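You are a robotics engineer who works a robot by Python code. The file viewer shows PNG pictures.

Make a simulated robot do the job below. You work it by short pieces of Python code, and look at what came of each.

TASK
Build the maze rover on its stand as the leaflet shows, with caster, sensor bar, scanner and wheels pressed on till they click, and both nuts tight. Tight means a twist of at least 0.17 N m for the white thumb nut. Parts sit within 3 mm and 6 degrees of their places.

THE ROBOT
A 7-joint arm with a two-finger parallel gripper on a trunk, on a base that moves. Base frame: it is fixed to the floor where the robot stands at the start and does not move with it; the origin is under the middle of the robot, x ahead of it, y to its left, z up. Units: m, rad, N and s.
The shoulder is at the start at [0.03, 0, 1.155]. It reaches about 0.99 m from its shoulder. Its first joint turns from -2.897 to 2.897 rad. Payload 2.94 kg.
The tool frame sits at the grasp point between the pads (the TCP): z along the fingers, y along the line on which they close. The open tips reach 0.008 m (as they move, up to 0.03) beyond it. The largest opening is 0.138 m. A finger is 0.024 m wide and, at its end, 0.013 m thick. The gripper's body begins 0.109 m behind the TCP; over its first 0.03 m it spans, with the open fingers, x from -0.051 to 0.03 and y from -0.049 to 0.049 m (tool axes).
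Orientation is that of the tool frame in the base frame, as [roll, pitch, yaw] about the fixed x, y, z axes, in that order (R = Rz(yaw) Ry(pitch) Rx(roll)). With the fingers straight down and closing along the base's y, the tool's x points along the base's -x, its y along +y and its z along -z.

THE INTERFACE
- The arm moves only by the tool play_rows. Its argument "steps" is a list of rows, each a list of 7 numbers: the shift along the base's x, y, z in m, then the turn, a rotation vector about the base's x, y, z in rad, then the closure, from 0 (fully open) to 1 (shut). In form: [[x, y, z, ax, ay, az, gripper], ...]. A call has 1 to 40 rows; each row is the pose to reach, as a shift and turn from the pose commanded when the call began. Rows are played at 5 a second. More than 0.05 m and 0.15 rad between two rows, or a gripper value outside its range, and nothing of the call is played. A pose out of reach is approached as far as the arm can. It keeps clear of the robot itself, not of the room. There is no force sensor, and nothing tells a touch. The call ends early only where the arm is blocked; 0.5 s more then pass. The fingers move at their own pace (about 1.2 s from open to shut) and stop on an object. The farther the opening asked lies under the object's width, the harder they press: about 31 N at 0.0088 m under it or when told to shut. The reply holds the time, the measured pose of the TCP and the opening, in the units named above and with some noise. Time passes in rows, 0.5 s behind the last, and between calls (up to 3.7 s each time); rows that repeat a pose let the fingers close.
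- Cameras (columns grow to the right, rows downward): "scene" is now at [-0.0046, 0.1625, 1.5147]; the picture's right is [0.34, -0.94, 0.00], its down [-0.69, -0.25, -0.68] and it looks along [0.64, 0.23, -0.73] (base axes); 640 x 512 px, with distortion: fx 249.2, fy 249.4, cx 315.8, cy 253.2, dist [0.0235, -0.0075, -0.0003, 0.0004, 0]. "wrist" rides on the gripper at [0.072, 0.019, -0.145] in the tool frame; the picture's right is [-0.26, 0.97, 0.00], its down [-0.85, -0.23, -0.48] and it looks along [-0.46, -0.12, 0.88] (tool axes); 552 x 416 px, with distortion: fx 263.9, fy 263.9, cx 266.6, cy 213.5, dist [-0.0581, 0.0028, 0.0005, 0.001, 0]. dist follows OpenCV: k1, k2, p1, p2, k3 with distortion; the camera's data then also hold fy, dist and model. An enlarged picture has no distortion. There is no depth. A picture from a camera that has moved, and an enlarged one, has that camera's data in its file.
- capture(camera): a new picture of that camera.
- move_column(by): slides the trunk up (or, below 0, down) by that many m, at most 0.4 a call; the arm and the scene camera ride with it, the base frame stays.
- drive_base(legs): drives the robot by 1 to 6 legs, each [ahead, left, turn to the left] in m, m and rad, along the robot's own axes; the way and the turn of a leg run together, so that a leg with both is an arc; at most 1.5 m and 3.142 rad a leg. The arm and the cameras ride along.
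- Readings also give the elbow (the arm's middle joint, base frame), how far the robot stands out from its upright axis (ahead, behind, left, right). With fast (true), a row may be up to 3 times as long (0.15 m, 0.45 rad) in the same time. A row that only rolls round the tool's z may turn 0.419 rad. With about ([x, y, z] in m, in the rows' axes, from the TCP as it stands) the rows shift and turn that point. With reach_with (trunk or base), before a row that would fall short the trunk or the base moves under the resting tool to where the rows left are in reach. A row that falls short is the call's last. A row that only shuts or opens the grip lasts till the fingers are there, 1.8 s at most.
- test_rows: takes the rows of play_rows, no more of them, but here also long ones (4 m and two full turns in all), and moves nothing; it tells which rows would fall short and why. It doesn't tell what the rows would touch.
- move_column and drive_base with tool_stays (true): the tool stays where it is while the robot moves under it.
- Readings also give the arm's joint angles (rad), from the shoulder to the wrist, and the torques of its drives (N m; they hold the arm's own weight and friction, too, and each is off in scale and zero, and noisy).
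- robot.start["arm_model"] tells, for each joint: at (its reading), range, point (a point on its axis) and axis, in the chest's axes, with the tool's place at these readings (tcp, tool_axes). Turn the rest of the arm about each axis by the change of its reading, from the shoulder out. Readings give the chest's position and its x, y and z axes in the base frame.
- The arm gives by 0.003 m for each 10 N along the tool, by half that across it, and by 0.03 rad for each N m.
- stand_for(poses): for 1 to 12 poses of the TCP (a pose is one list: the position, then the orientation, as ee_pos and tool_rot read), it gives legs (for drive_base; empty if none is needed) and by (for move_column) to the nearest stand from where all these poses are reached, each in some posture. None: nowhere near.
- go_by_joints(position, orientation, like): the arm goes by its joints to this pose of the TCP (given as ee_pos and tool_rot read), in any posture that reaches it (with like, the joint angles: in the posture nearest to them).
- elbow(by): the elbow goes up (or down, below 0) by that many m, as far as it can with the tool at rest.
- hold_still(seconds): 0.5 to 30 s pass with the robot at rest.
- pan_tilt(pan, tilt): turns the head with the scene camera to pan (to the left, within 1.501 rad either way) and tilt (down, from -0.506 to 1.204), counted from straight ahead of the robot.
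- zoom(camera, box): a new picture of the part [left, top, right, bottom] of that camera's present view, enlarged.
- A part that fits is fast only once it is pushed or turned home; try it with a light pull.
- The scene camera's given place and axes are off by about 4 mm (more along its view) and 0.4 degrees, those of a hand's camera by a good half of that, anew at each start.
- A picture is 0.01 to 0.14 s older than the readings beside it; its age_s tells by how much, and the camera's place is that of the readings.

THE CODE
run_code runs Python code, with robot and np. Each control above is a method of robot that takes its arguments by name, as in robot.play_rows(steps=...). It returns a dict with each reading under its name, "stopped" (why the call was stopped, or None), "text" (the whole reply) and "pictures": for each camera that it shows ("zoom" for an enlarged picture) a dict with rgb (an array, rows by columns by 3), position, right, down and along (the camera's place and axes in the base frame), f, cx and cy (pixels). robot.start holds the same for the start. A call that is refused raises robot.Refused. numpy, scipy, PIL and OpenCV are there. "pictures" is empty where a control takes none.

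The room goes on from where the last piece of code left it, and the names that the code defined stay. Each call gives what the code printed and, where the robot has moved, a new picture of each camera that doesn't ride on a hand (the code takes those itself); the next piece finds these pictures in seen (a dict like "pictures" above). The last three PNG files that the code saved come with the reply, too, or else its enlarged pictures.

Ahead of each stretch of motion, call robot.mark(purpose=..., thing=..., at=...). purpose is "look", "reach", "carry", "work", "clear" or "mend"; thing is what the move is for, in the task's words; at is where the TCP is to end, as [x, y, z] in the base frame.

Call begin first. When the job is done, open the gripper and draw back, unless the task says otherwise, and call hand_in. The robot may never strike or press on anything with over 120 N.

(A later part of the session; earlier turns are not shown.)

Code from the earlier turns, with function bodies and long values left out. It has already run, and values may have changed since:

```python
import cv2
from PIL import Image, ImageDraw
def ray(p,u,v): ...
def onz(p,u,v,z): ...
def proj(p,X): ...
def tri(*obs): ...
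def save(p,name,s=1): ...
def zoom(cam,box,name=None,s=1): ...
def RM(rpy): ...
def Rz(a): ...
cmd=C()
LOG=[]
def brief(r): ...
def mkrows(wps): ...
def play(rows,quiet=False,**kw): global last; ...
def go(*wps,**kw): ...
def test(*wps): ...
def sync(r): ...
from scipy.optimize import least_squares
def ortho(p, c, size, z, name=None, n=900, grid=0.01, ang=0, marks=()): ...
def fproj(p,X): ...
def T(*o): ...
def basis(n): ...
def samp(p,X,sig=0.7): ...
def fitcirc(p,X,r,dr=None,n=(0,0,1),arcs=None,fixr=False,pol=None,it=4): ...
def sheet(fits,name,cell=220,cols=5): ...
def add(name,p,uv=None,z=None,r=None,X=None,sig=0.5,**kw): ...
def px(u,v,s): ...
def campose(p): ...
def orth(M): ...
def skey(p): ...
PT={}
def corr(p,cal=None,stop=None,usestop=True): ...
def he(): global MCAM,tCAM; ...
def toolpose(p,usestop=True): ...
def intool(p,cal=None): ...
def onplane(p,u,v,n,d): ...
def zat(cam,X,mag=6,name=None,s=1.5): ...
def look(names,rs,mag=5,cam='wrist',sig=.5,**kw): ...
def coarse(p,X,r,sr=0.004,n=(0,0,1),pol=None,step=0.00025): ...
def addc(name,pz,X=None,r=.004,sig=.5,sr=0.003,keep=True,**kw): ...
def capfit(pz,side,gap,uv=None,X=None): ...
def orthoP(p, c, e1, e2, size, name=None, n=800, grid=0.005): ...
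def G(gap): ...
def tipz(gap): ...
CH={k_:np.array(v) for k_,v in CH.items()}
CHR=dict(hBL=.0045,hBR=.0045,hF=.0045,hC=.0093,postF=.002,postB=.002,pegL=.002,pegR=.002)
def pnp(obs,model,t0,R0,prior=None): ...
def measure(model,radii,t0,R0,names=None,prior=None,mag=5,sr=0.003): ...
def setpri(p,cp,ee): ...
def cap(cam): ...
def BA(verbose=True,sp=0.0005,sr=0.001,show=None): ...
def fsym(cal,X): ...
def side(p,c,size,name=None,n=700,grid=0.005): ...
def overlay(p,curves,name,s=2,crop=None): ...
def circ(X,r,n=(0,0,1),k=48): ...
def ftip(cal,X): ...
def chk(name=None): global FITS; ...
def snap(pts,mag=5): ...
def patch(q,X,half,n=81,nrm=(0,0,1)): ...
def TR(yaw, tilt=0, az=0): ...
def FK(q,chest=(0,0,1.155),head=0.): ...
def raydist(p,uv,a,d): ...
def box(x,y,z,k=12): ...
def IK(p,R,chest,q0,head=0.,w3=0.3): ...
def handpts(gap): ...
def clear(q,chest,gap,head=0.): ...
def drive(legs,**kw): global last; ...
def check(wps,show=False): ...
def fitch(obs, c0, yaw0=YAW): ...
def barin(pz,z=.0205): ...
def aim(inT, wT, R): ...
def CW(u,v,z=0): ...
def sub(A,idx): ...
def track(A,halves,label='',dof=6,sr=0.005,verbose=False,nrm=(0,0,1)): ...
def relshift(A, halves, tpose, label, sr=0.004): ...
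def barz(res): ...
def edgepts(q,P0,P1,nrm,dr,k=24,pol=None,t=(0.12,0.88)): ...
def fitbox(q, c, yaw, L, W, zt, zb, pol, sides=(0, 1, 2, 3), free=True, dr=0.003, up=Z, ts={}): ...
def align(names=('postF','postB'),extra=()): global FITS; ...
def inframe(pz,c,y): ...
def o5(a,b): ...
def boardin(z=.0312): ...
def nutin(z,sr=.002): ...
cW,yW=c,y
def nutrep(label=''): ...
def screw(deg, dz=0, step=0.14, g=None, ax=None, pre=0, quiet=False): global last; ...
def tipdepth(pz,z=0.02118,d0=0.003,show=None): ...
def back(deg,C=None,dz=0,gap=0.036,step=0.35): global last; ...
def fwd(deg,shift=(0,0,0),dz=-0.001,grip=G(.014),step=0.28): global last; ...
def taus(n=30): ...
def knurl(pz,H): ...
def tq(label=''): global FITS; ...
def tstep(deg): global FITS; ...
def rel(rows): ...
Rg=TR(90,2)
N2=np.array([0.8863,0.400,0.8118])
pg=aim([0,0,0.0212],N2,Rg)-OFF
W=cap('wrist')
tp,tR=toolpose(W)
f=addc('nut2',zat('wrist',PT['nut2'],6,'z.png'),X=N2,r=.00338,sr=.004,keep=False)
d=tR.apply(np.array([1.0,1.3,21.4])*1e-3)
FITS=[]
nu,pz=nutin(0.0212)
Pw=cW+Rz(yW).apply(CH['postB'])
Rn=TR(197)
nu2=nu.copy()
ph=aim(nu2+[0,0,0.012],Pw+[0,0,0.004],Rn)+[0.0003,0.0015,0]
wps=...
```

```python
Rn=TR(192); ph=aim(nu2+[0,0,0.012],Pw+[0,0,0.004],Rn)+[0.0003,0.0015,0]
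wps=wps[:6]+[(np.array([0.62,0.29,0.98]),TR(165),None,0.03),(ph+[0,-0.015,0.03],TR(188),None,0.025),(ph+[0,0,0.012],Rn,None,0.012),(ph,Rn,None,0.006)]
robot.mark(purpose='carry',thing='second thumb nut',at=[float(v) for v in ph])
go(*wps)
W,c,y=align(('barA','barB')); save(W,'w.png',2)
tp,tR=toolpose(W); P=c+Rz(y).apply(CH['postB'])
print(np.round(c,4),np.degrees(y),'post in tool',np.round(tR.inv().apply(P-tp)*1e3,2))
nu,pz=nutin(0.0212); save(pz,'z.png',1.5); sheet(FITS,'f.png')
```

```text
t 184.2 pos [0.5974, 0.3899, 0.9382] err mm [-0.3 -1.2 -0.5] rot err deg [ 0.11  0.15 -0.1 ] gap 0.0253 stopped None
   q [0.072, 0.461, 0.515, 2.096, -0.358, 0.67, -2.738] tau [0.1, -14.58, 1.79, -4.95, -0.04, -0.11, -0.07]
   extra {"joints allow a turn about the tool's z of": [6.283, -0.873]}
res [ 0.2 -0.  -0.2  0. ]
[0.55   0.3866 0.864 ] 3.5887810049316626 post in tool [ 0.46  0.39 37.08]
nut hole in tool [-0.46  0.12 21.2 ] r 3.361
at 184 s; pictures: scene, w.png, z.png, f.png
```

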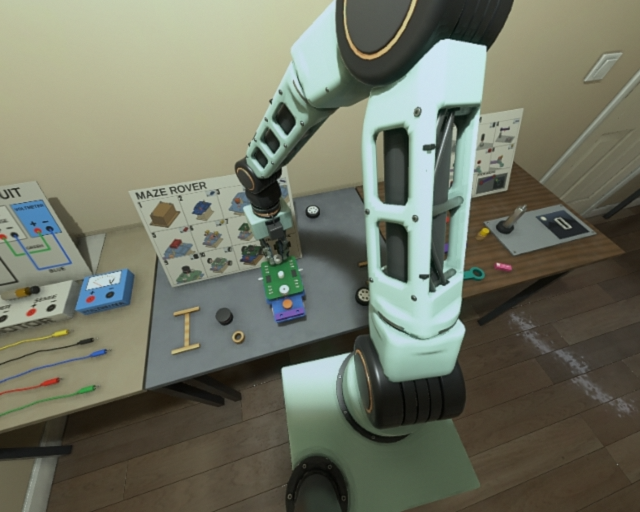

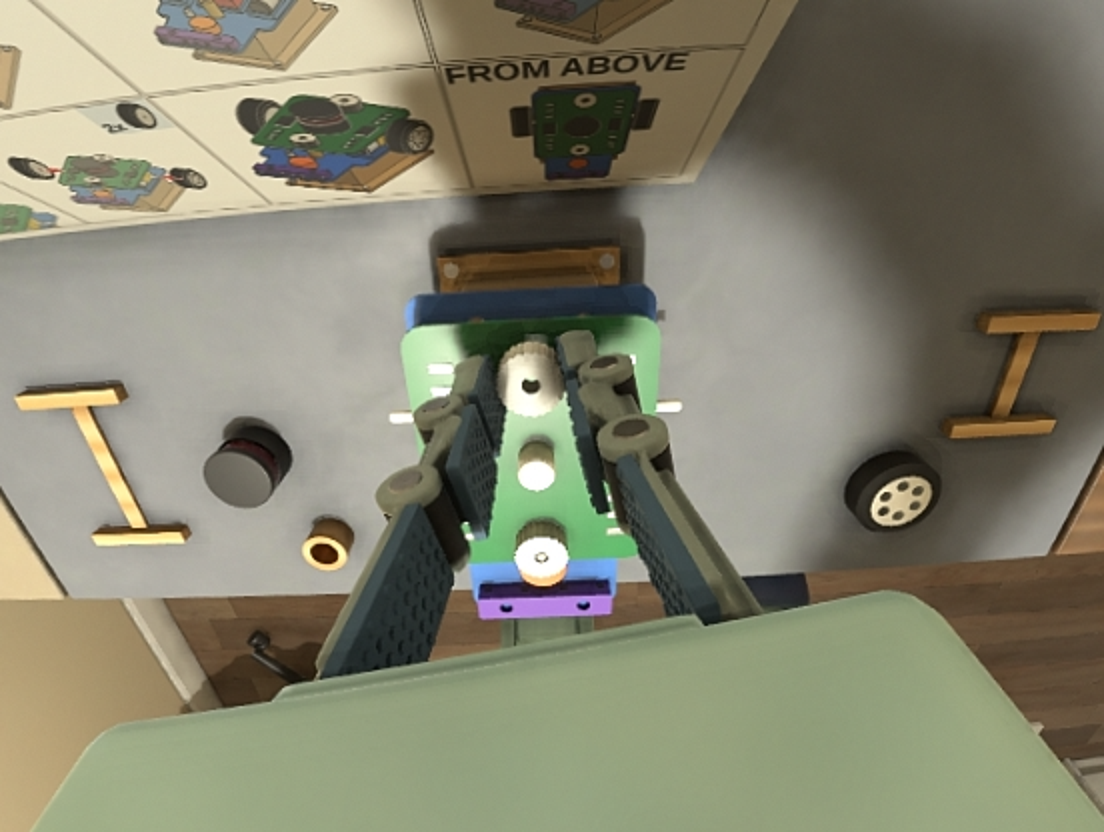

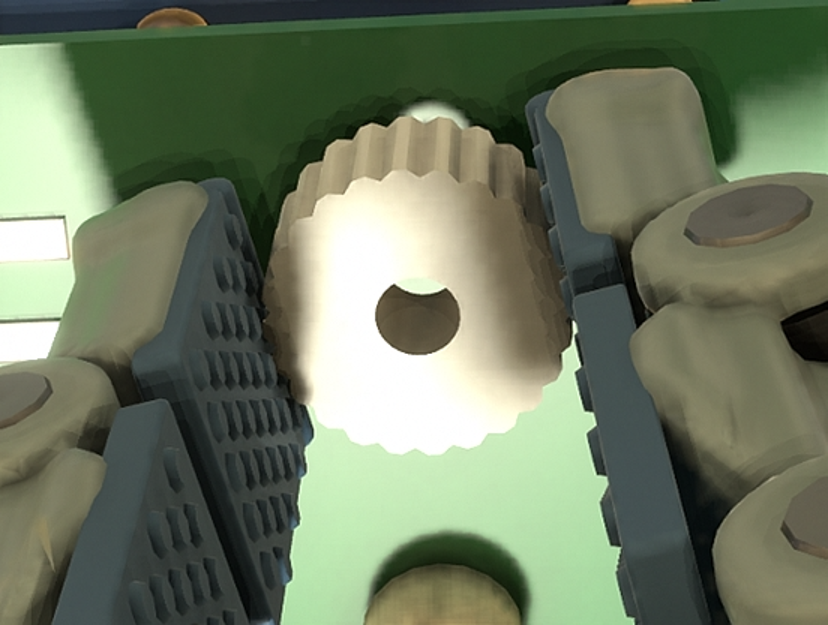

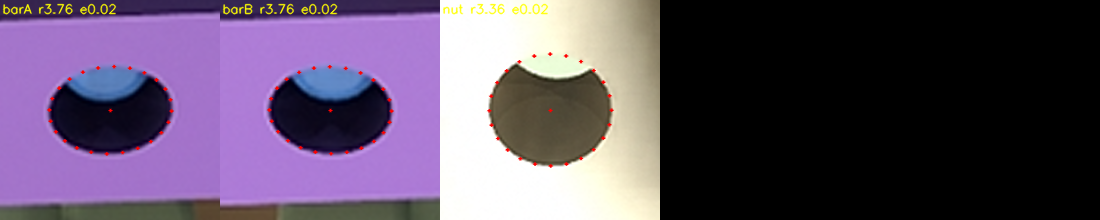

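```python
CH['n1']=CH['postF'].copy(); CHR['n1']=.00338
W,c,y=align(('n1','barA','barB'))
tp,tR=toolpose(W); P=c+Rz(y).apply(CH['postB'])
print(np.round(c,4),np.degrees(y),'post in tool',np.round(tR.inv().apply(P-tp)*1e3,2),'tool z',tR.apply([0,0,1]))
fp=addc('peg',zat('wrist',c+Rz(y).apply([0,0,.0415]),6),c+Rz(y).apply([0,0,.0415]),r=.007,sr=.002,keep=False); print('peg in chassis',np.round(Rz(y).inv().apply(fp['X']-c)*1e3,2),fp['r'])
q=intool(pz)
ft=fitcirc(q,nu,.00338,dr=.0003,arcs=[(-110,140)],fixr=True); print(np.round(ft['X']*1e3,2)); FITS.append(('top',ft))
for arcs in ([(0,360)],):
    print(basis((0,0,1)))
# overlay
im=cv2.resize(pz['rgb'],None,fx=6,fy=6,interpolation=cv2.INTER_CUBIC); th=np.linspace(0,2*np.pi,60)
for X,r,col in [(nu,.00338,(255,0,0)),(nu+[0,0,.012],.00338,(0,0,255))]:
    for u in fproj(q,X+r*np.c_[np.cos(th),np.sin(th),0*th]): cv2.circle(im,(int((u[0]+.5)*6),int((u[1]+.5)*6)),2,col,-1)
u=fproj(q,nu)[0]*6; Image.fromarray(im[int(u[1])-400:int(u[1])+250,int(u[0])-350:int(u[0])+350]).save('o.png')
sheet(FITS,'f.png')
```

```text
res [-0.  -0.5  0.2  0.4 -0.1  0.2]
[0.5499 0.3865 0.864 ] 3.5362770359269518 post in tool [ 0.35  0.52 37.08] tool z [-0.0016  0.0012 -1.    ]
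peg in chassis [ 0.65  0.1  41.5 ] 0.007321737493077342
[-0.48  0.11 21.2 ]
(array([1., 0., 0.]), array([0., 1., 0.]), array([0., 0., 1.]))
at 184 s; pictures: o.png, f.png
```

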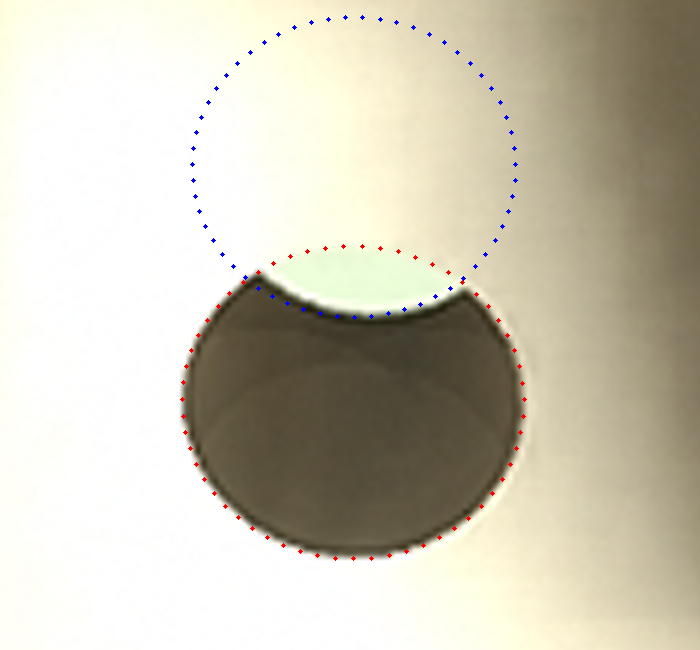

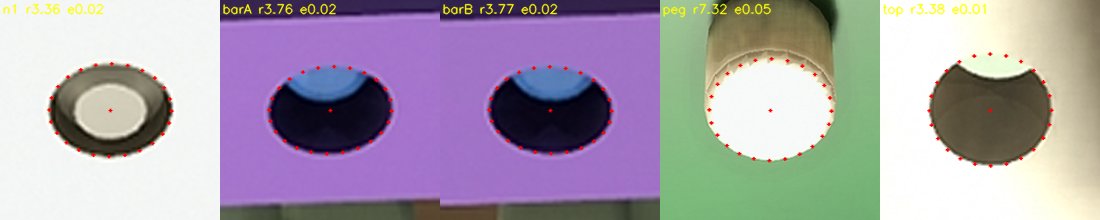

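```python
fb=fitcirc(q,ft['X']+[0,0.0003,.012],.00338,dr=.0003,arcs=[(195-33,195+33)],fixr=True); print(np.round(fb['X']*1e3,2),fb['res'])
axT=(fb['X']-ft['X']); axT/=np.linalg.norm(axT); print(np.degrees(axT[:2]), 'at grasp',np.degrees(Rg.inv().apply([0,0,-1])[:2]))
# survey scanner and wheel 1 from here (free)
zs=zat('wrist',np.array([0.494,0.567,0.83]),6,'z.png'); zw=zat('wrist',PT['wh1'],6,'z2.png'); Wsc1=W; zs1=zs
```

```text
[-0.51  0.53 33.2 ] 0.011957313835552085
[-0.1413  2.0206] at grasp [0.     1.9996]
at 184 s; pictures: z.png, z2.png
```

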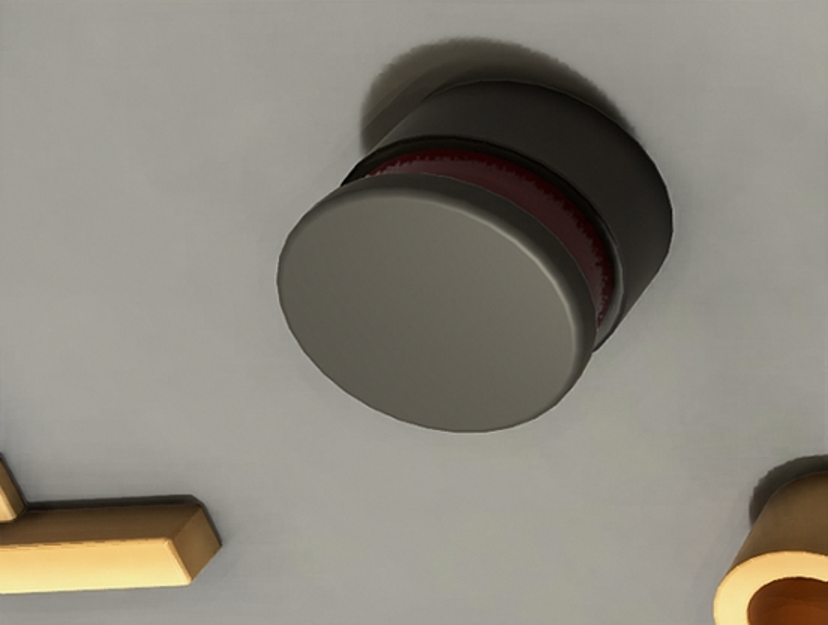

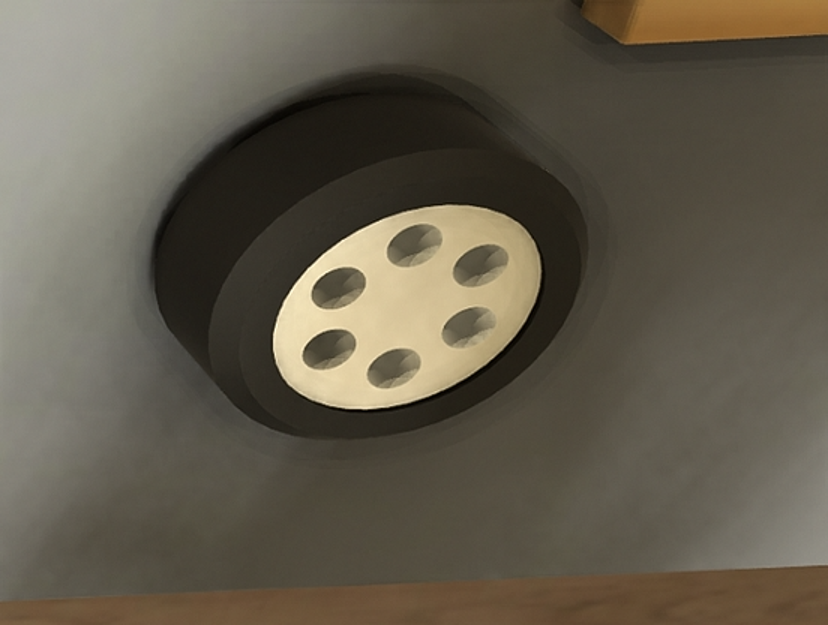

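```python
cW,yW=c,y; Pw=cW+Rz(yW).apply(CH['postB'])
pts=[cW+Rz(yW).apply(p) for p in [CH['n1'],CH['barA'],CH['barB'],[0.0,0,0.0415],[0.0165,0.063,0.0135],[0.0158,-0.063,0.0135],[0.06,0.047,0.0255],[0.06,-0.047,0.0255]]]
HV=[.007,.006,.006,.009,.005,.005,.008,.008]
A=snap(pts)
NB=np.array([-0.51e-3,0.53e-3,0.0332]); NT=ft['X'].copy()
Rn2=Rz(np.radians(102))*Rg
d=tR.apply([0.8e-3,0,0])
pb=cmd.p+cmd.R.apply(NB)+d*[1,1,0]
p1=aim(NB,pb+[0,0,-0.002],Rn2); p2=aim(NB,pb+[0,0,-0.0048],Rn2)
go((p1,Rn2,None,0.002),(p2,None,None,0.0015))
def nutrep2(label=''):
    global FITS; FITS=[]
    t,R=track(A,HV,label,verbose=True)
    print('   post tip - nut bottom (world mm)',np.round((Pw-(t+R.apply(NB)))*1e3,2),'nut axis deg',np.round(np.degrees(R.apply(axT)[:2]),2))
    nu,pz=nutin(0.0212); save(pz,'z.png',1.5)
    return t,R,nu,pz
t,R,nu,pz=nutrep2('lower')
```

```text
t 185.3 pos [0.5982, 0.3901, 0.9334] err mm [-0.6 -0.1 -0.5] rot err deg [-0.18 -0.05  0.01] gap 0.0253 stopped None
   q [0.105, 0.476, 0.529, 2.098, -0.339, 0.649, -2.775] tau [-0.91, -13.57, 2.03, -5.62, -0.04, -0.13, 0.03]
   extra {"joints allow a turn about the tool's z of": [6.283, -0.873]}
   0 [ 0.16 -0.2   0.  ] 0.99
   1 [ 0.24 -0.14  0.  ] 0.99
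   2 [ 0.21 -0.18  0.  ] 0.99
   3 [ 0.17 -0.25  0.  ] 0.96
   4 [ 0.1 -0.3  0. ] 0.99
   5 [ 0.1  -0.11  0.  ] 0.99
   6 [ 0.19 -0.73  0.  ] 0.95
   7 [ 0.23 -0.54  0.  ] 0.81
pnp rms px 0.71
lower 8 pts: tool moved mm [ 1.04 -0.01 -4.25] deg [1.54 0.34 0.17]
   post tip - nut bottom (world mm) [-0.02 -0.63  0.37] nut axis deg [-0.01 -0.37]
nut hole in tool [-0.46  0.11 21.2 ] r 3.362
at 185 s; pictures: scene, z.png
```

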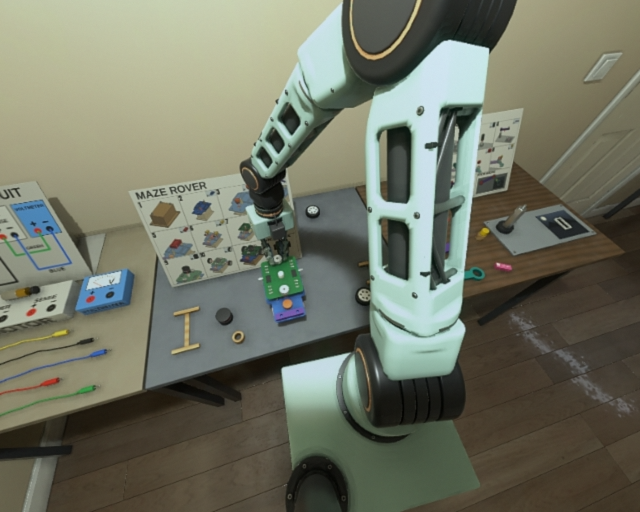

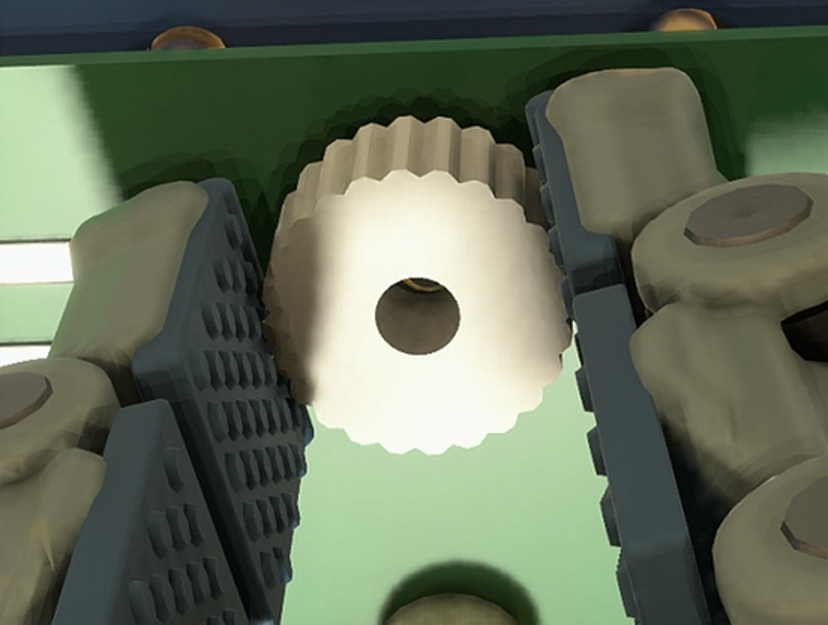

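```python
go((cmd.p+[0,-0.0005,-0.0008],None,None),(cmd.p+[0,-0.0005,-0.0045],None,None,0.0015))
t,R,nu,pz=nutrep2('lower')
```

```text
t 186.4 pos [0.5996, 0.3887, 0.929] err mm [ 0.8 -1.  -0.4] rot err deg [-0.18 -0.05  0.01] gap 0.0253 stopped None
   q [0.101, 0.485, 0.522, 2.101, -0.347, 0.639, -2.77] tau [-0.85, -13.96, 1.66, -5.63, -0.06, -0.16, 0.03]
   extra {"joints allow a turn about the tool's z of": [6.283, -0.873]}
   0 [-0.29 -0.07 -0.  ] 0.98
   1 [-0.29 -0.16 -0.  ] 0.99
   2 [-0.37 -0.1  -0.  ] 0.98
   3 [-0.17 -0.05 -0.  ] 0.96
   4 [-0.24  0.04  0.  ] 0.99
   5 [-0.06  0.    0.  ] 0.98
   6 [-0.02 -0.55 -0.  ] 0.92
   7 [ 0.57 -0.24  0.  ] 0.74
pnp rms px 1.39
lower 8 pts: tool moved mm [ 1.04 -0.69 -9.2 ] deg [1.52 0.33 0.14]
   post tip - nut bottom (world mm) [-0.03  0.07  5.33] nut axis deg [ 0.   -0.39]
nut hole in tool [-0.45  0.12 21.2 ] r 3.364
at 186 s; pictures: scene, z.png
```

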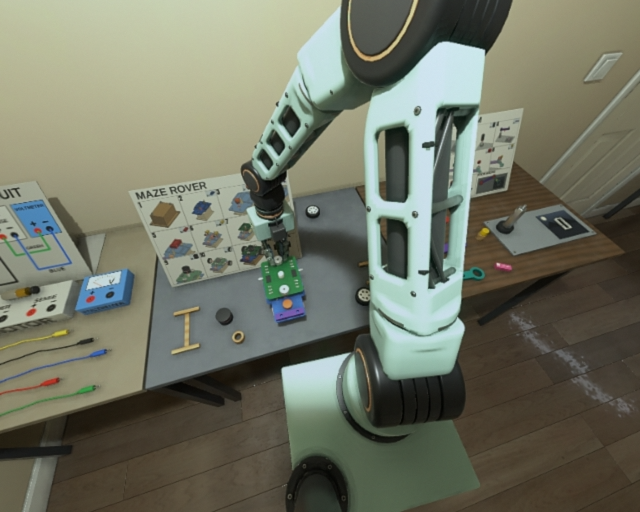

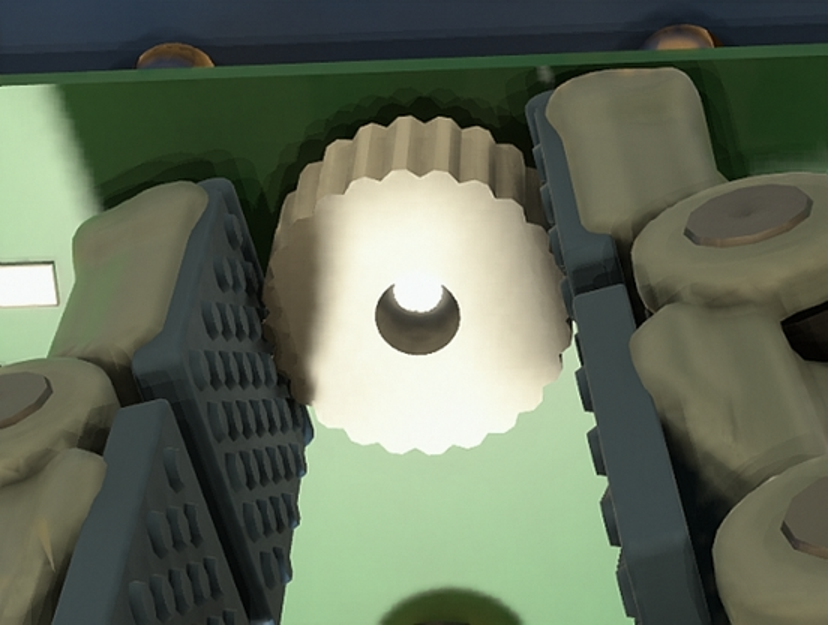

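```python
go((cmd.p+[0,0,-0.0052],None,None,0.0015))
t,R,nu,pz=nutrep2('lower')
def tipdepth2(pz,H,axis,d0):
    q=intool(pz); X2=H+axis*d0
    g=fitcirc(q,coarse(q,X2,.002,.001),.002,dr=.0003)
    s=least_squares(lambda d:fproj(q,H+axis*d[0]*1e-3)[0]-g['uv'],[d0*1e3]); FITS.append(('tip',g))
    print('tip depth mm',round(s.x[0],2),'res px',np.round(s.fun,1),'r',round(g['r']*1e3,2)); return s.x[0]*1e-3
tipdepth2(pz,NT,axT,0.003); sheet(FITS,'f.png')
```

```text
t 187.4 pos [0.5982, 0.3897, 0.9263] err mm [-0.6 -0.   2.1] rot err deg [-0.18 -0.05 -0.1 ] gap 0.0253 stopped None
   q [0.098, 0.496, 0.518, 2.1, -0.353, 0.632, -2.766] tau [-0.5, -11.51, 0.66, -5.29, -0.36, -0.6, -0.04]
   extra {"joints allow a turn about the tool's z of": [6.283, -0.873]}
   0 [ 0.69 -0.29  0.  ] 0.99
   1 [ 0.92 -0.53  0.  ] 0.98
   2 [ 0.71 -0.65  0.  ] 0.98
   3 [ 0.63 -0.11  0.  ] 0.96
   4 [ 0.37 -0.21  0.  ] 0.98
   5 [0.7  0.26 0.  ] 0.99
   6 [ 0.25 -0.66  0.  ] 0.91
   7 [1.23 0.17 0.  ] 0.72
pnp rms px 1.56
lower 8 pts: tool moved mm [  0.7   -0.63 -12.22] deg [ 1.63  0.4  -0.13]
   post tip - nut bottom (world mm) [ 0.35 -0.06  8.34] nut axis deg [-0.07 -0.28]
nut hole in tool [-0.45  0.11 21.2 ] r 3.363
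tip depth mm 2.91 res px [0.2 0. ] r 1.99
at 187 s; pictures: scene, z.png, f.png
```

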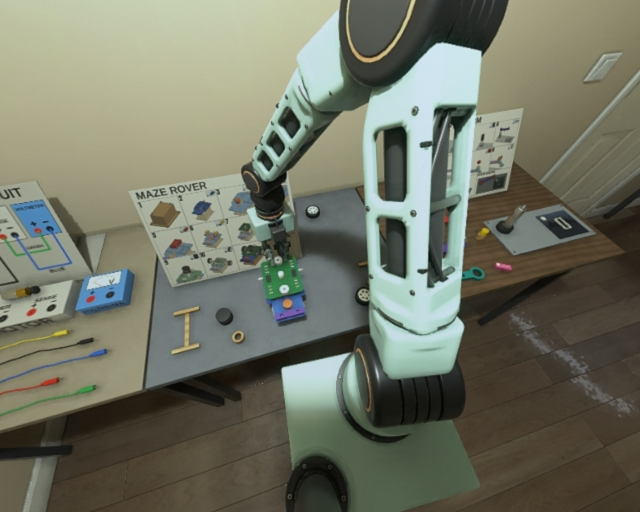

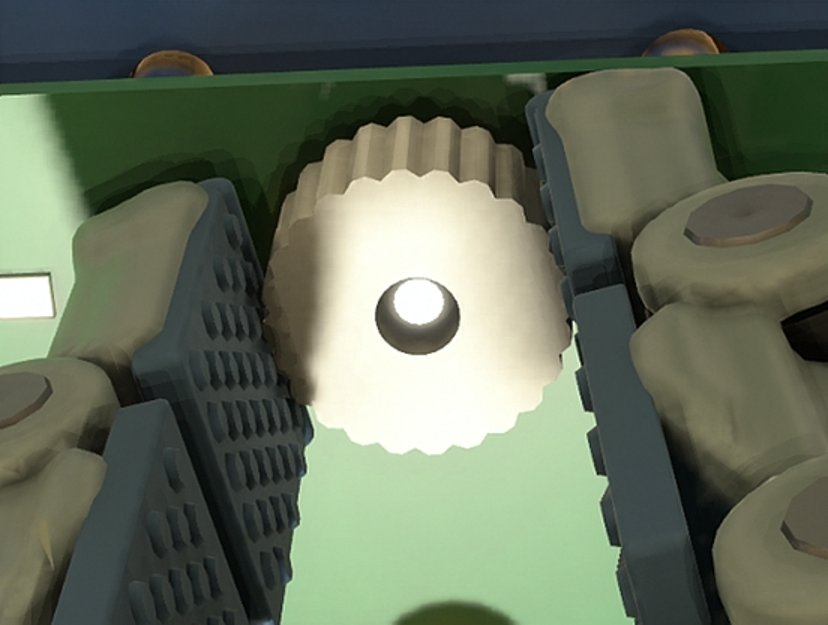

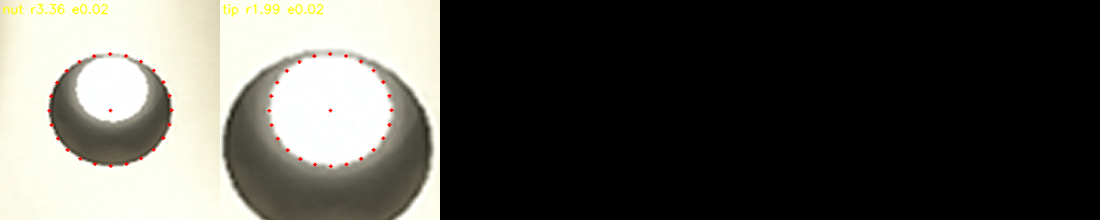

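```python
NAX=NT+axT*0.006
robot.mark(purpose='work',thing='second thumb nut',at=[float(v) for v in cmd.p])
screw(185,dz=0.0,step=0.148)
FITS=[]; nu,pz=nutin(0.0212); dd=tipdepth2(pz,NT+nu-nu2,axT,0.0024)
if dd<0.00265:
    screw(190,dz=+0.0004,step=0.148)
    nu,pz=nutin(0.0212); dd=tipdepth2(pz,NT+nu-nu2,axT,0.0019)
save(pz,'z.png',1.5); sheet(FITS,'f.png')
```

```text
t 192.2 pos [0.5963, 0.3896, 0.9265] err mm [-1.3 -1.1  2.3] rot err deg [ 0.4  -0.15 -0.11] gap 0.0253 stopped None
   q [-0.658, 0.459, -0.312, 2.101, 0.187, 0.611, 0.028] tau [0.41, -13.86, -1.81, -5.61, -0.18, -0.73, 0.03]
   extra {"joints allow a turn about the tool's z of": [3.84, -4.189]}
nut hole in tool [-0.49  0.11 21.2 ] r 3.363
tip depth mm 2.44 res px [0.3 0. ] r 1.96
t 197.1 pos [0.5989, 0.3883, 0.9249] err mm [ 0.2 -1.3  0.3] rot err deg [-0.24 -0.18  0.12] gap 0.0253 stopped None
   q [-1.189, 0.719, -1.045, 2.112, 0.916, 0.846, 2.691] tau [0.51, -13.37, -5.12, -4.53, 0.25, -0.07, -0.06]
   extra {"joints allow a turn about the tool's z of": [0.524, -6.283]}
nut hole in tool [-0.45  0.1  21.2 ] r 3.367
tip depth mm 1.5 res px [0.3 0. ] r 2.09
at 197 s; pictures: scene, z.png, f.png
```

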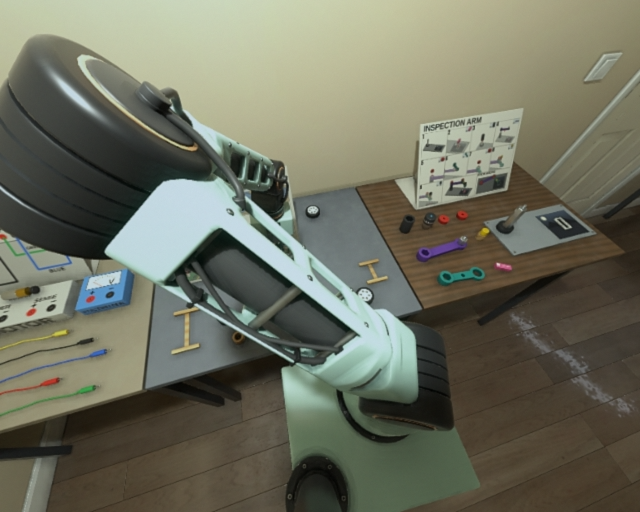

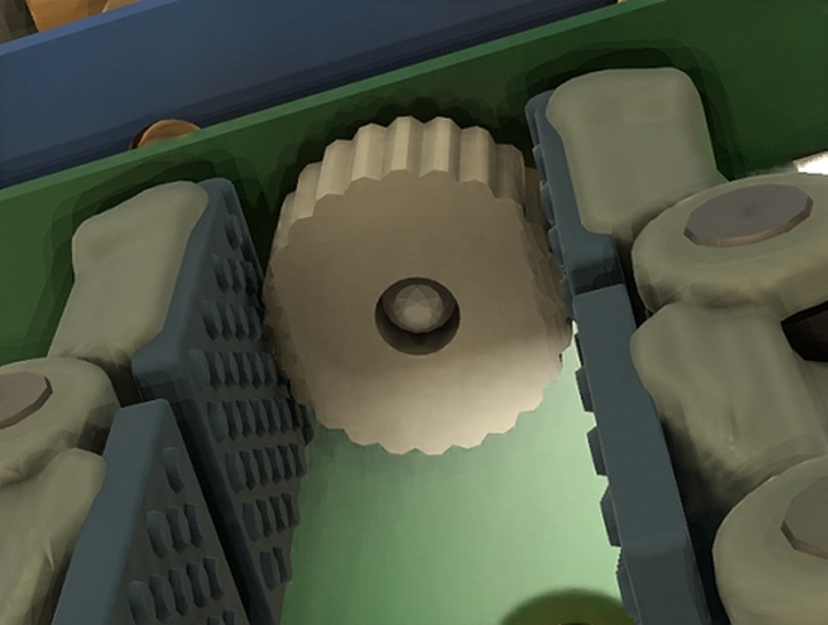

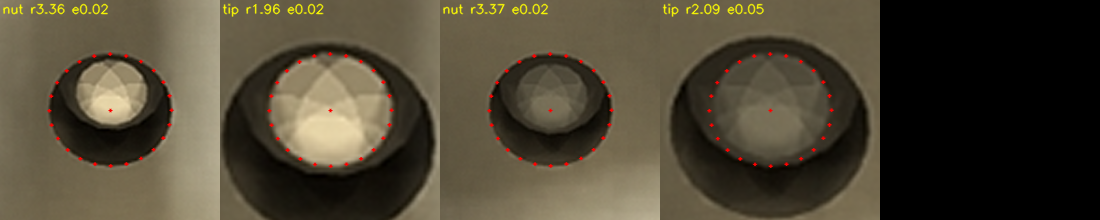

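```python
C=cmd.p+cmd.R.apply(NAX); print(C,cmd.p)
go((None,None,G(.036)),(np.array([C[0],C[1],cmd.p[2]+0.0003]),TR(-183+7),None),quiet=True)
def back2(deg,step=0.35):
    global last
    a=np.radians(deg); g=cmd.g; n=int(np.ceil((a-0.14)/step))
    rows=[[0,0,0,0,0,float((a-0.14)*i/n),g] for i in range(1,n+1)]+[[0,0,0,0,0,float(a),g]]
    r=robot.play_rows(steps=rows); last=r; cmd.R=Rz(a)*cmd.R
    LOG.append((cmd.p.copy(),cmd.R,cmd.g,{k:v for k,v in r.items() if k!='pictures'})); brief(r)
    if r['stopped']: print(r['text'])
back2(368)
t,R=track(A,HV,'back')
print('post tip in tool',np.round(R.inv().apply(Pw-t)*1e3,2))
zz=R.inv().apply(Pw-t)[2]-0.0019
FITS=[]; nu,pz=nutin(zz); tipdepth2(pz,nu,np.array([0,0,1.]),0.0019); save(pz,'z.png',1.5)
```

```text
[0.5982 0.3902 0.8974] [0.5987 0.3896 0.9246]
t 202.8 pos [0.5989, 0.3896, 0.926] err mm [ 0.7 -0.6  1.1] rot err deg [ 0.06 -0.1   0.42] gap 0.036 stopped None
   q [0.052, 0.487, 0.49, 2.101, -0.379, 0.637, -2.731] tau [-0.3, -14.46, 1.95, -5.08, 0.04, -0.11, -0.06]
   extra {"joints allow a turn about the tool's z of": [6.283, -0.873]}
pnp rms px 1.21
back 7 pts: tool moved mm [ -0.    -0.47 -12.33] deg [-0.23 -0.34  0.07]
post tip in tool [ 0.36 -0.09 24.75]
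nut hole in tool [-0.48 -0.11 22.85] r 3.391
tip depth mm 1.88 res px [0.2 0. ] r 2.02
at 203 s; pictures: scene, z.png
```

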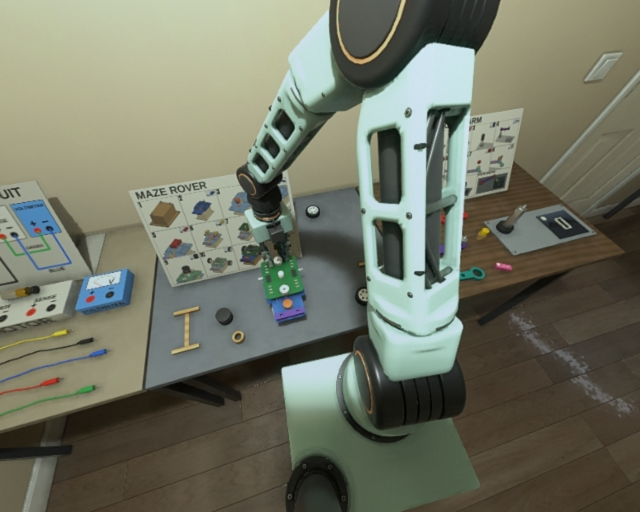

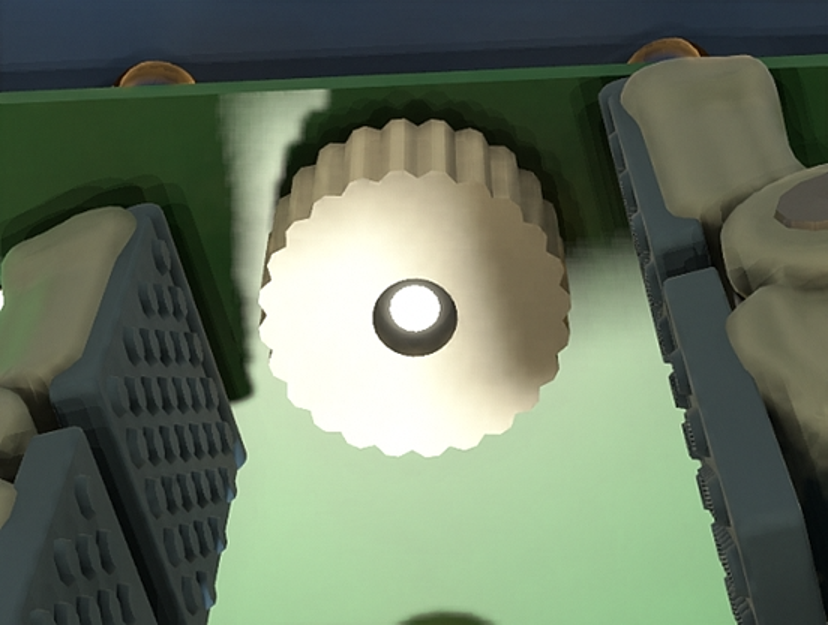

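```python
d=R.apply([-0.3e-3,-0.2e-3,0]); d[2]=-0.0013
fwd(375,d)
FITS=[]; zz=0.0215; nu,pz=nutin(zz); save(pz,'z1.png',1.2)
t7=last['joint torques'][6]
if abs(t7)<0.15 and not last['stopped']:
    back(382)
    t,R=track(A,HV,'back')
    print('post tip in tool',np.round(R.inv().apply(Pw-t)*1e3,2))
    zz=R.inv().apply(Pw-t)[2]-0.0009
    FITS=[]; nu,pz=nutin(zz); tipdepth2(pz,nu,np.array([0,0,1.]),0.0009); save(pz,'z.png',1.5)
```

```text
t 208.9 pos [0.5973, 0.3902, 0.923] err mm [-0.5 -0.1  0.4] rot err deg [ 0.03  0.17 -0.11] gap 0.0243 stopped None
   q [-1.211, 0.74, -1.054, 2.1, 0.895, 0.853, 2.73] tau [-0.57, -13.45, -5.39, -4.84, 0.23, -0.05, 0.04]
   extra {"joints allow a turn about the tool's z of": [0.524, -6.283]}
nut hole in tool [-0.63  0.04 21.5 ] r 3.399
t 214.0 pos [0.5972, 0.389, 0.9233] err mm [-0.6 -1.3  0.7] rot err deg [-0.08  0.09 -0.11] gap 0.0355 stopped None
   q [0.077, 0.499, 0.522, 2.101, -0.41, 0.641, -2.819] tau [-1.02, -13.55, 1.95, -6.06, -0.13, 0.05, -0.05]
   extra {"joints allow a turn about the tool's z of": [6.283, -0.698]}
pnp rms px 0.61
back 6 pts: tool moved mm [ -0.46  -0.84 -15.37] deg [0.01 0.06 7.02]
post tip in tool [ 1.05 -0.05 21.71]
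nut hole in tool [ 0.47  0.   20.81] r 3.37
tip depth mm 0.86 res px [-0.1 -0. ] r 2.0
at 214 s; pictures: scene, z1.png, z.png
```

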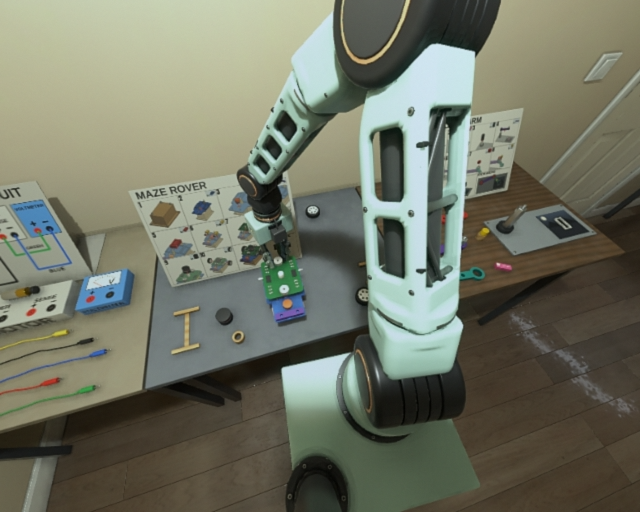

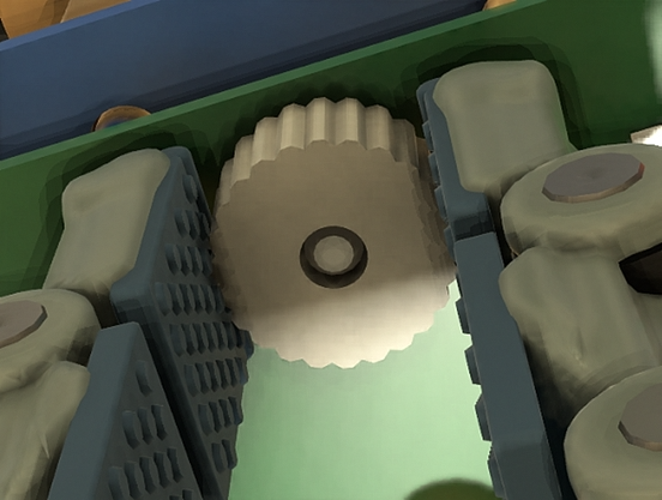

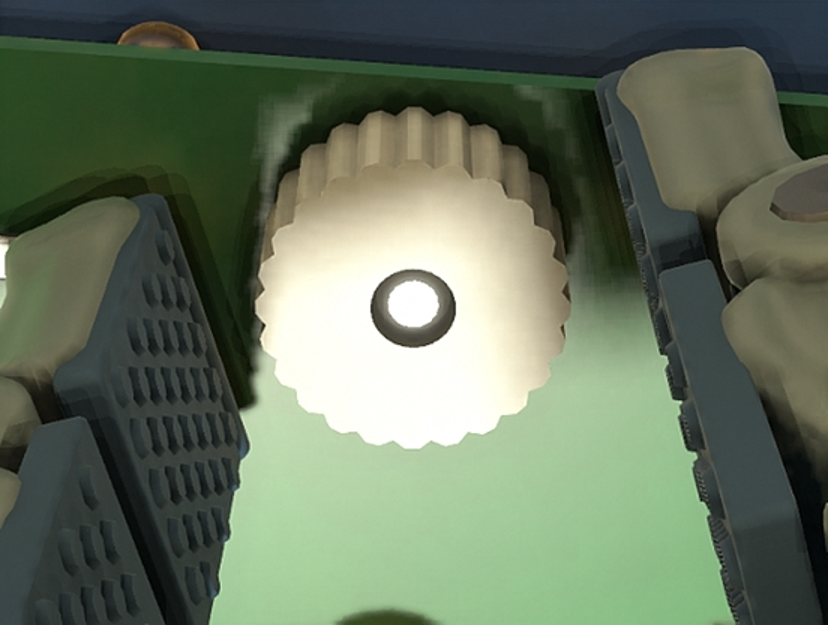

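```python
d=R.apply([0.2e-3,-0.1e-3,0]); d[2]=0
go((cmd.p+d,Rz(np.radians(-7.5))*cmd.R,G(.031)),quiet=True)
fwd(320,dz=-0.0008)
zz=0.0212
FITS=[]; nu,pz=nutin(zz); ph0=knurl(pz,nu); print('phase',ph0); tipdepth2(pz,nu,np.array([0,0,1.]),0.0); tot=320
if last['joint torques'][6]<0.12:
  for s in (10,7,6,5,5):
    t7,ph,pz=tstep(s); tot+=s
    if t7>0.22: break
print(tot); save(pz,'z.png',1.5)
```

```text
t 220.2 pos [0.5972, 0.3906, 0.9217] err mm [-0.8  0.1 -0.1] rot err deg [-0.22  0.19  0.05] gap 0.0252 stopped None
   q [-1.084, 0.625, -0.866, 2.1, 0.714, 0.745, 1.923] tau [-0.6, -13.68, -4.22, -4.62, 0.17, -0.22, 0.01]
   extra {"joints allow a turn about the tool's z of": [1.396, -6.283]}
nut hole in tool [-0.24  0.1  21.2 ] r 3.392
phase -7.023031425746686
tip depth mm -0.04 res px [0. 0.] r 1.98
nut hole in tool [-0.24  0.1  21.2 ] r 3.389
 step 10 tau7 0.14 q7 2.063 yawerr [-0.22  0.26  0.42] phase -7.09 gap 0.0252 None
nut hole in tool [-0.26  0.1  21.2 ] r 3.389
 step 7 tau7 0.19 q7 2.166 yawerr [-0.07  0.24  0.43] phase -7.35 gap 0.0252 None
nut hole in tool [-0.54  0.1  21.2 ] r 3.393
 step 6 tau7 0.23 q7 2.246 yawerr [0.03 0.22 0.19] phase 3.33 gap 0.0247 None
343
at 222 s; pictures: scene, z.png
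```

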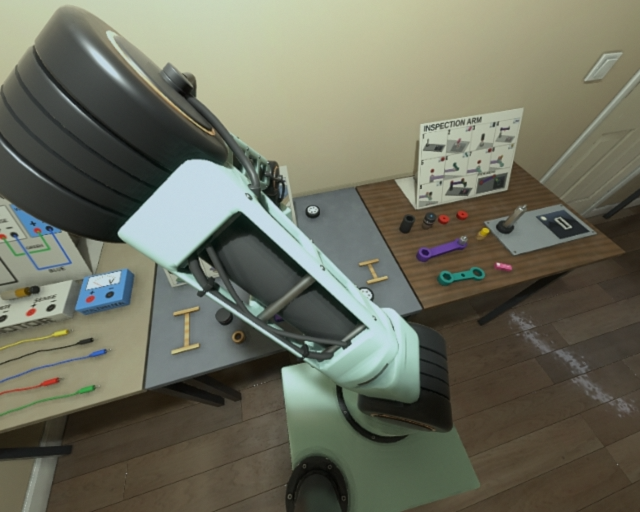

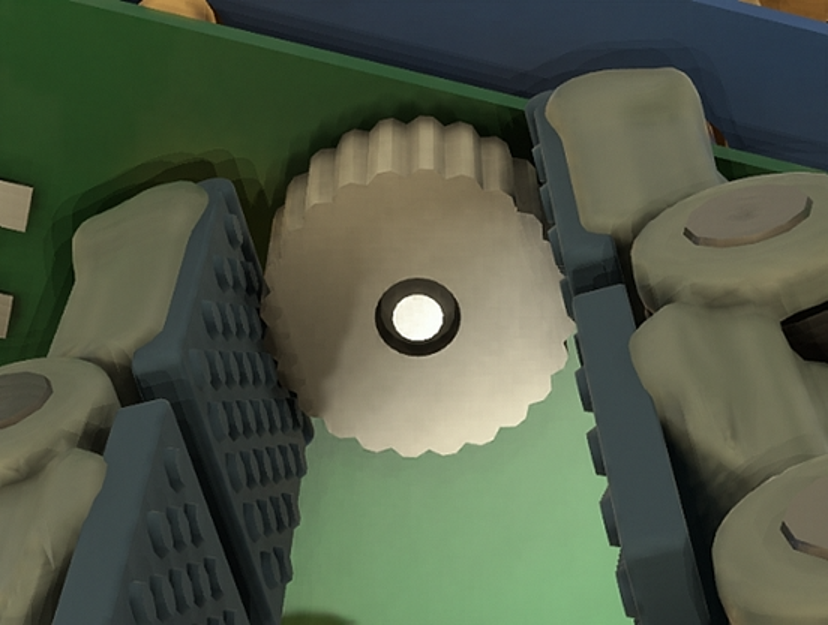

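```python
pzA=pz
t7,ph,pz=tstep(7); tot+=7
print(last['joint torques'])
save(pz,'z.png',1.5)
```

```text
nut hole in tool [-0.62  0.11 21.2 ] r 3.392
 step 7 tau7 0.08 q7 2.351 yawerr [0.01 0.19 0.08] phase -3.75 gap 0.0245 None
[-0.98, -12.74, -5.18, -4.38, 0.1, 0.11, 0.08]
at 222 s; pictures: scene, z.png
```

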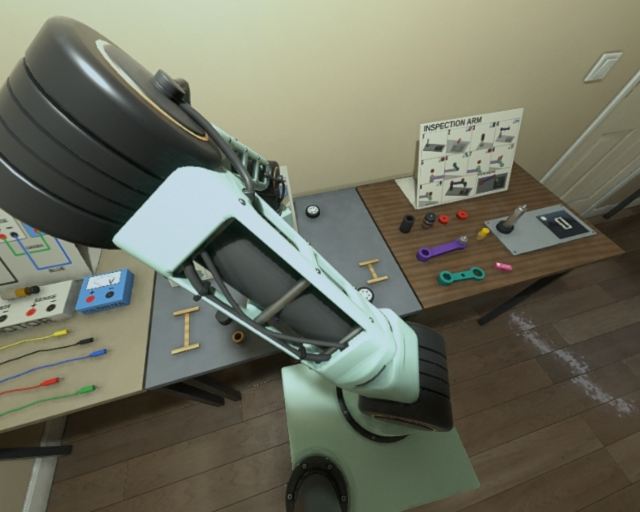

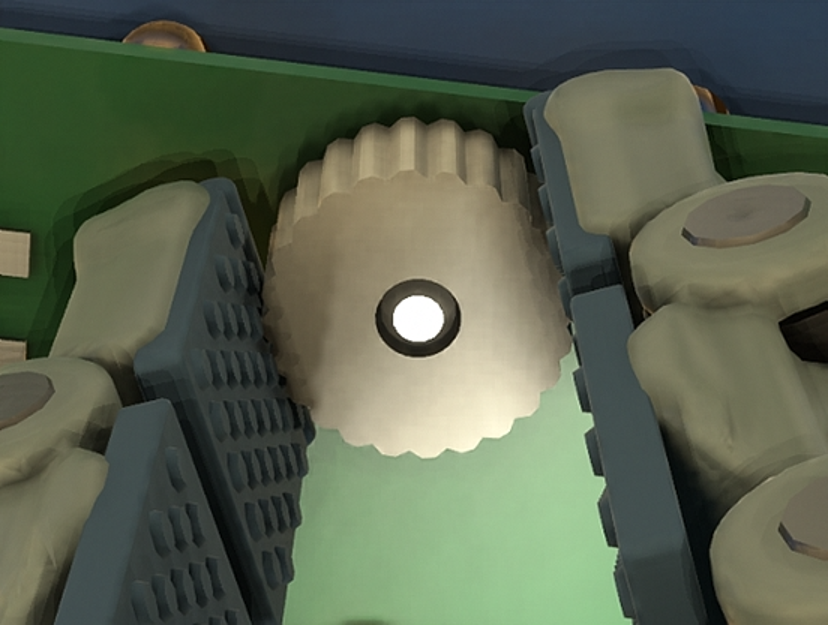

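```python
for s in (6,5):
    t7,ph,pz=tstep(s); tot+=s
    if t7>0.30: break
save(pz,'z.png',1.5)
```

```text
nut hole in tool [-0.77  0.12 21.2 ] r 3.388
 step 6 tau7 0.27 q7 2.431 yawerr [0.06 0.27 0.81] phase -7.38 gap 0.024 None
nut hole in tool [-0.81  0.1  21.2 ] r 3.388
 step 5 tau7 0.28 q7 2.51 yawerr [0.04 0.19 0.43] phase 5.98 gap 0.0244 None
at 223 s; pictures: scene, z.png
```

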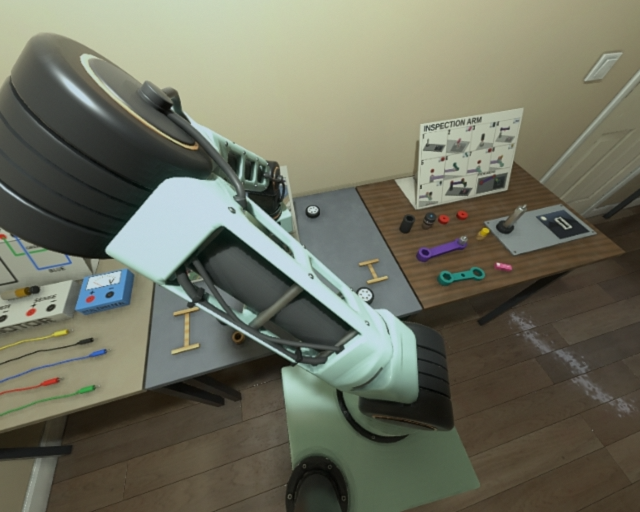

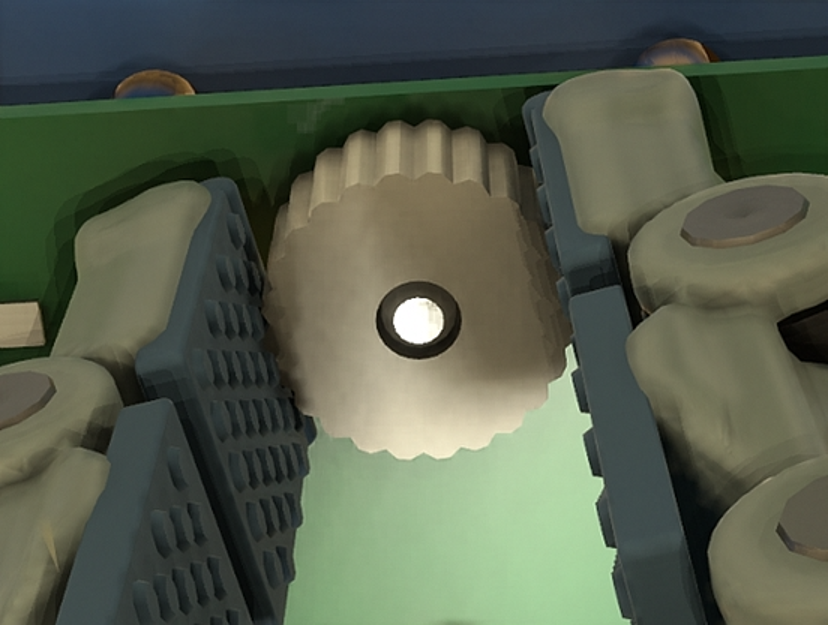

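```python
t7,ph,pz=tstep(4); tot+=4
W=cap('wrist'); save(W,'w.png',1.5); Wsc2=W
zs2=zat('wrist',np.array([0.494,0.567,0.82]),6,'z.png')
print(np.degrees((cmd.R*TR(0).inv()).as_rotvec()))
```

```text
nut hole in tool [-0.83  0.11 21.2 ] r 3.39
 step 4 tau7 0.35 q7 2.562 yawerr [0.07 0.13 1.05] phase 4.91 gap 0.0244 None
[  -0.     0.  -173.5]
at 224 s; pictures: scene, w.png, z.png
```

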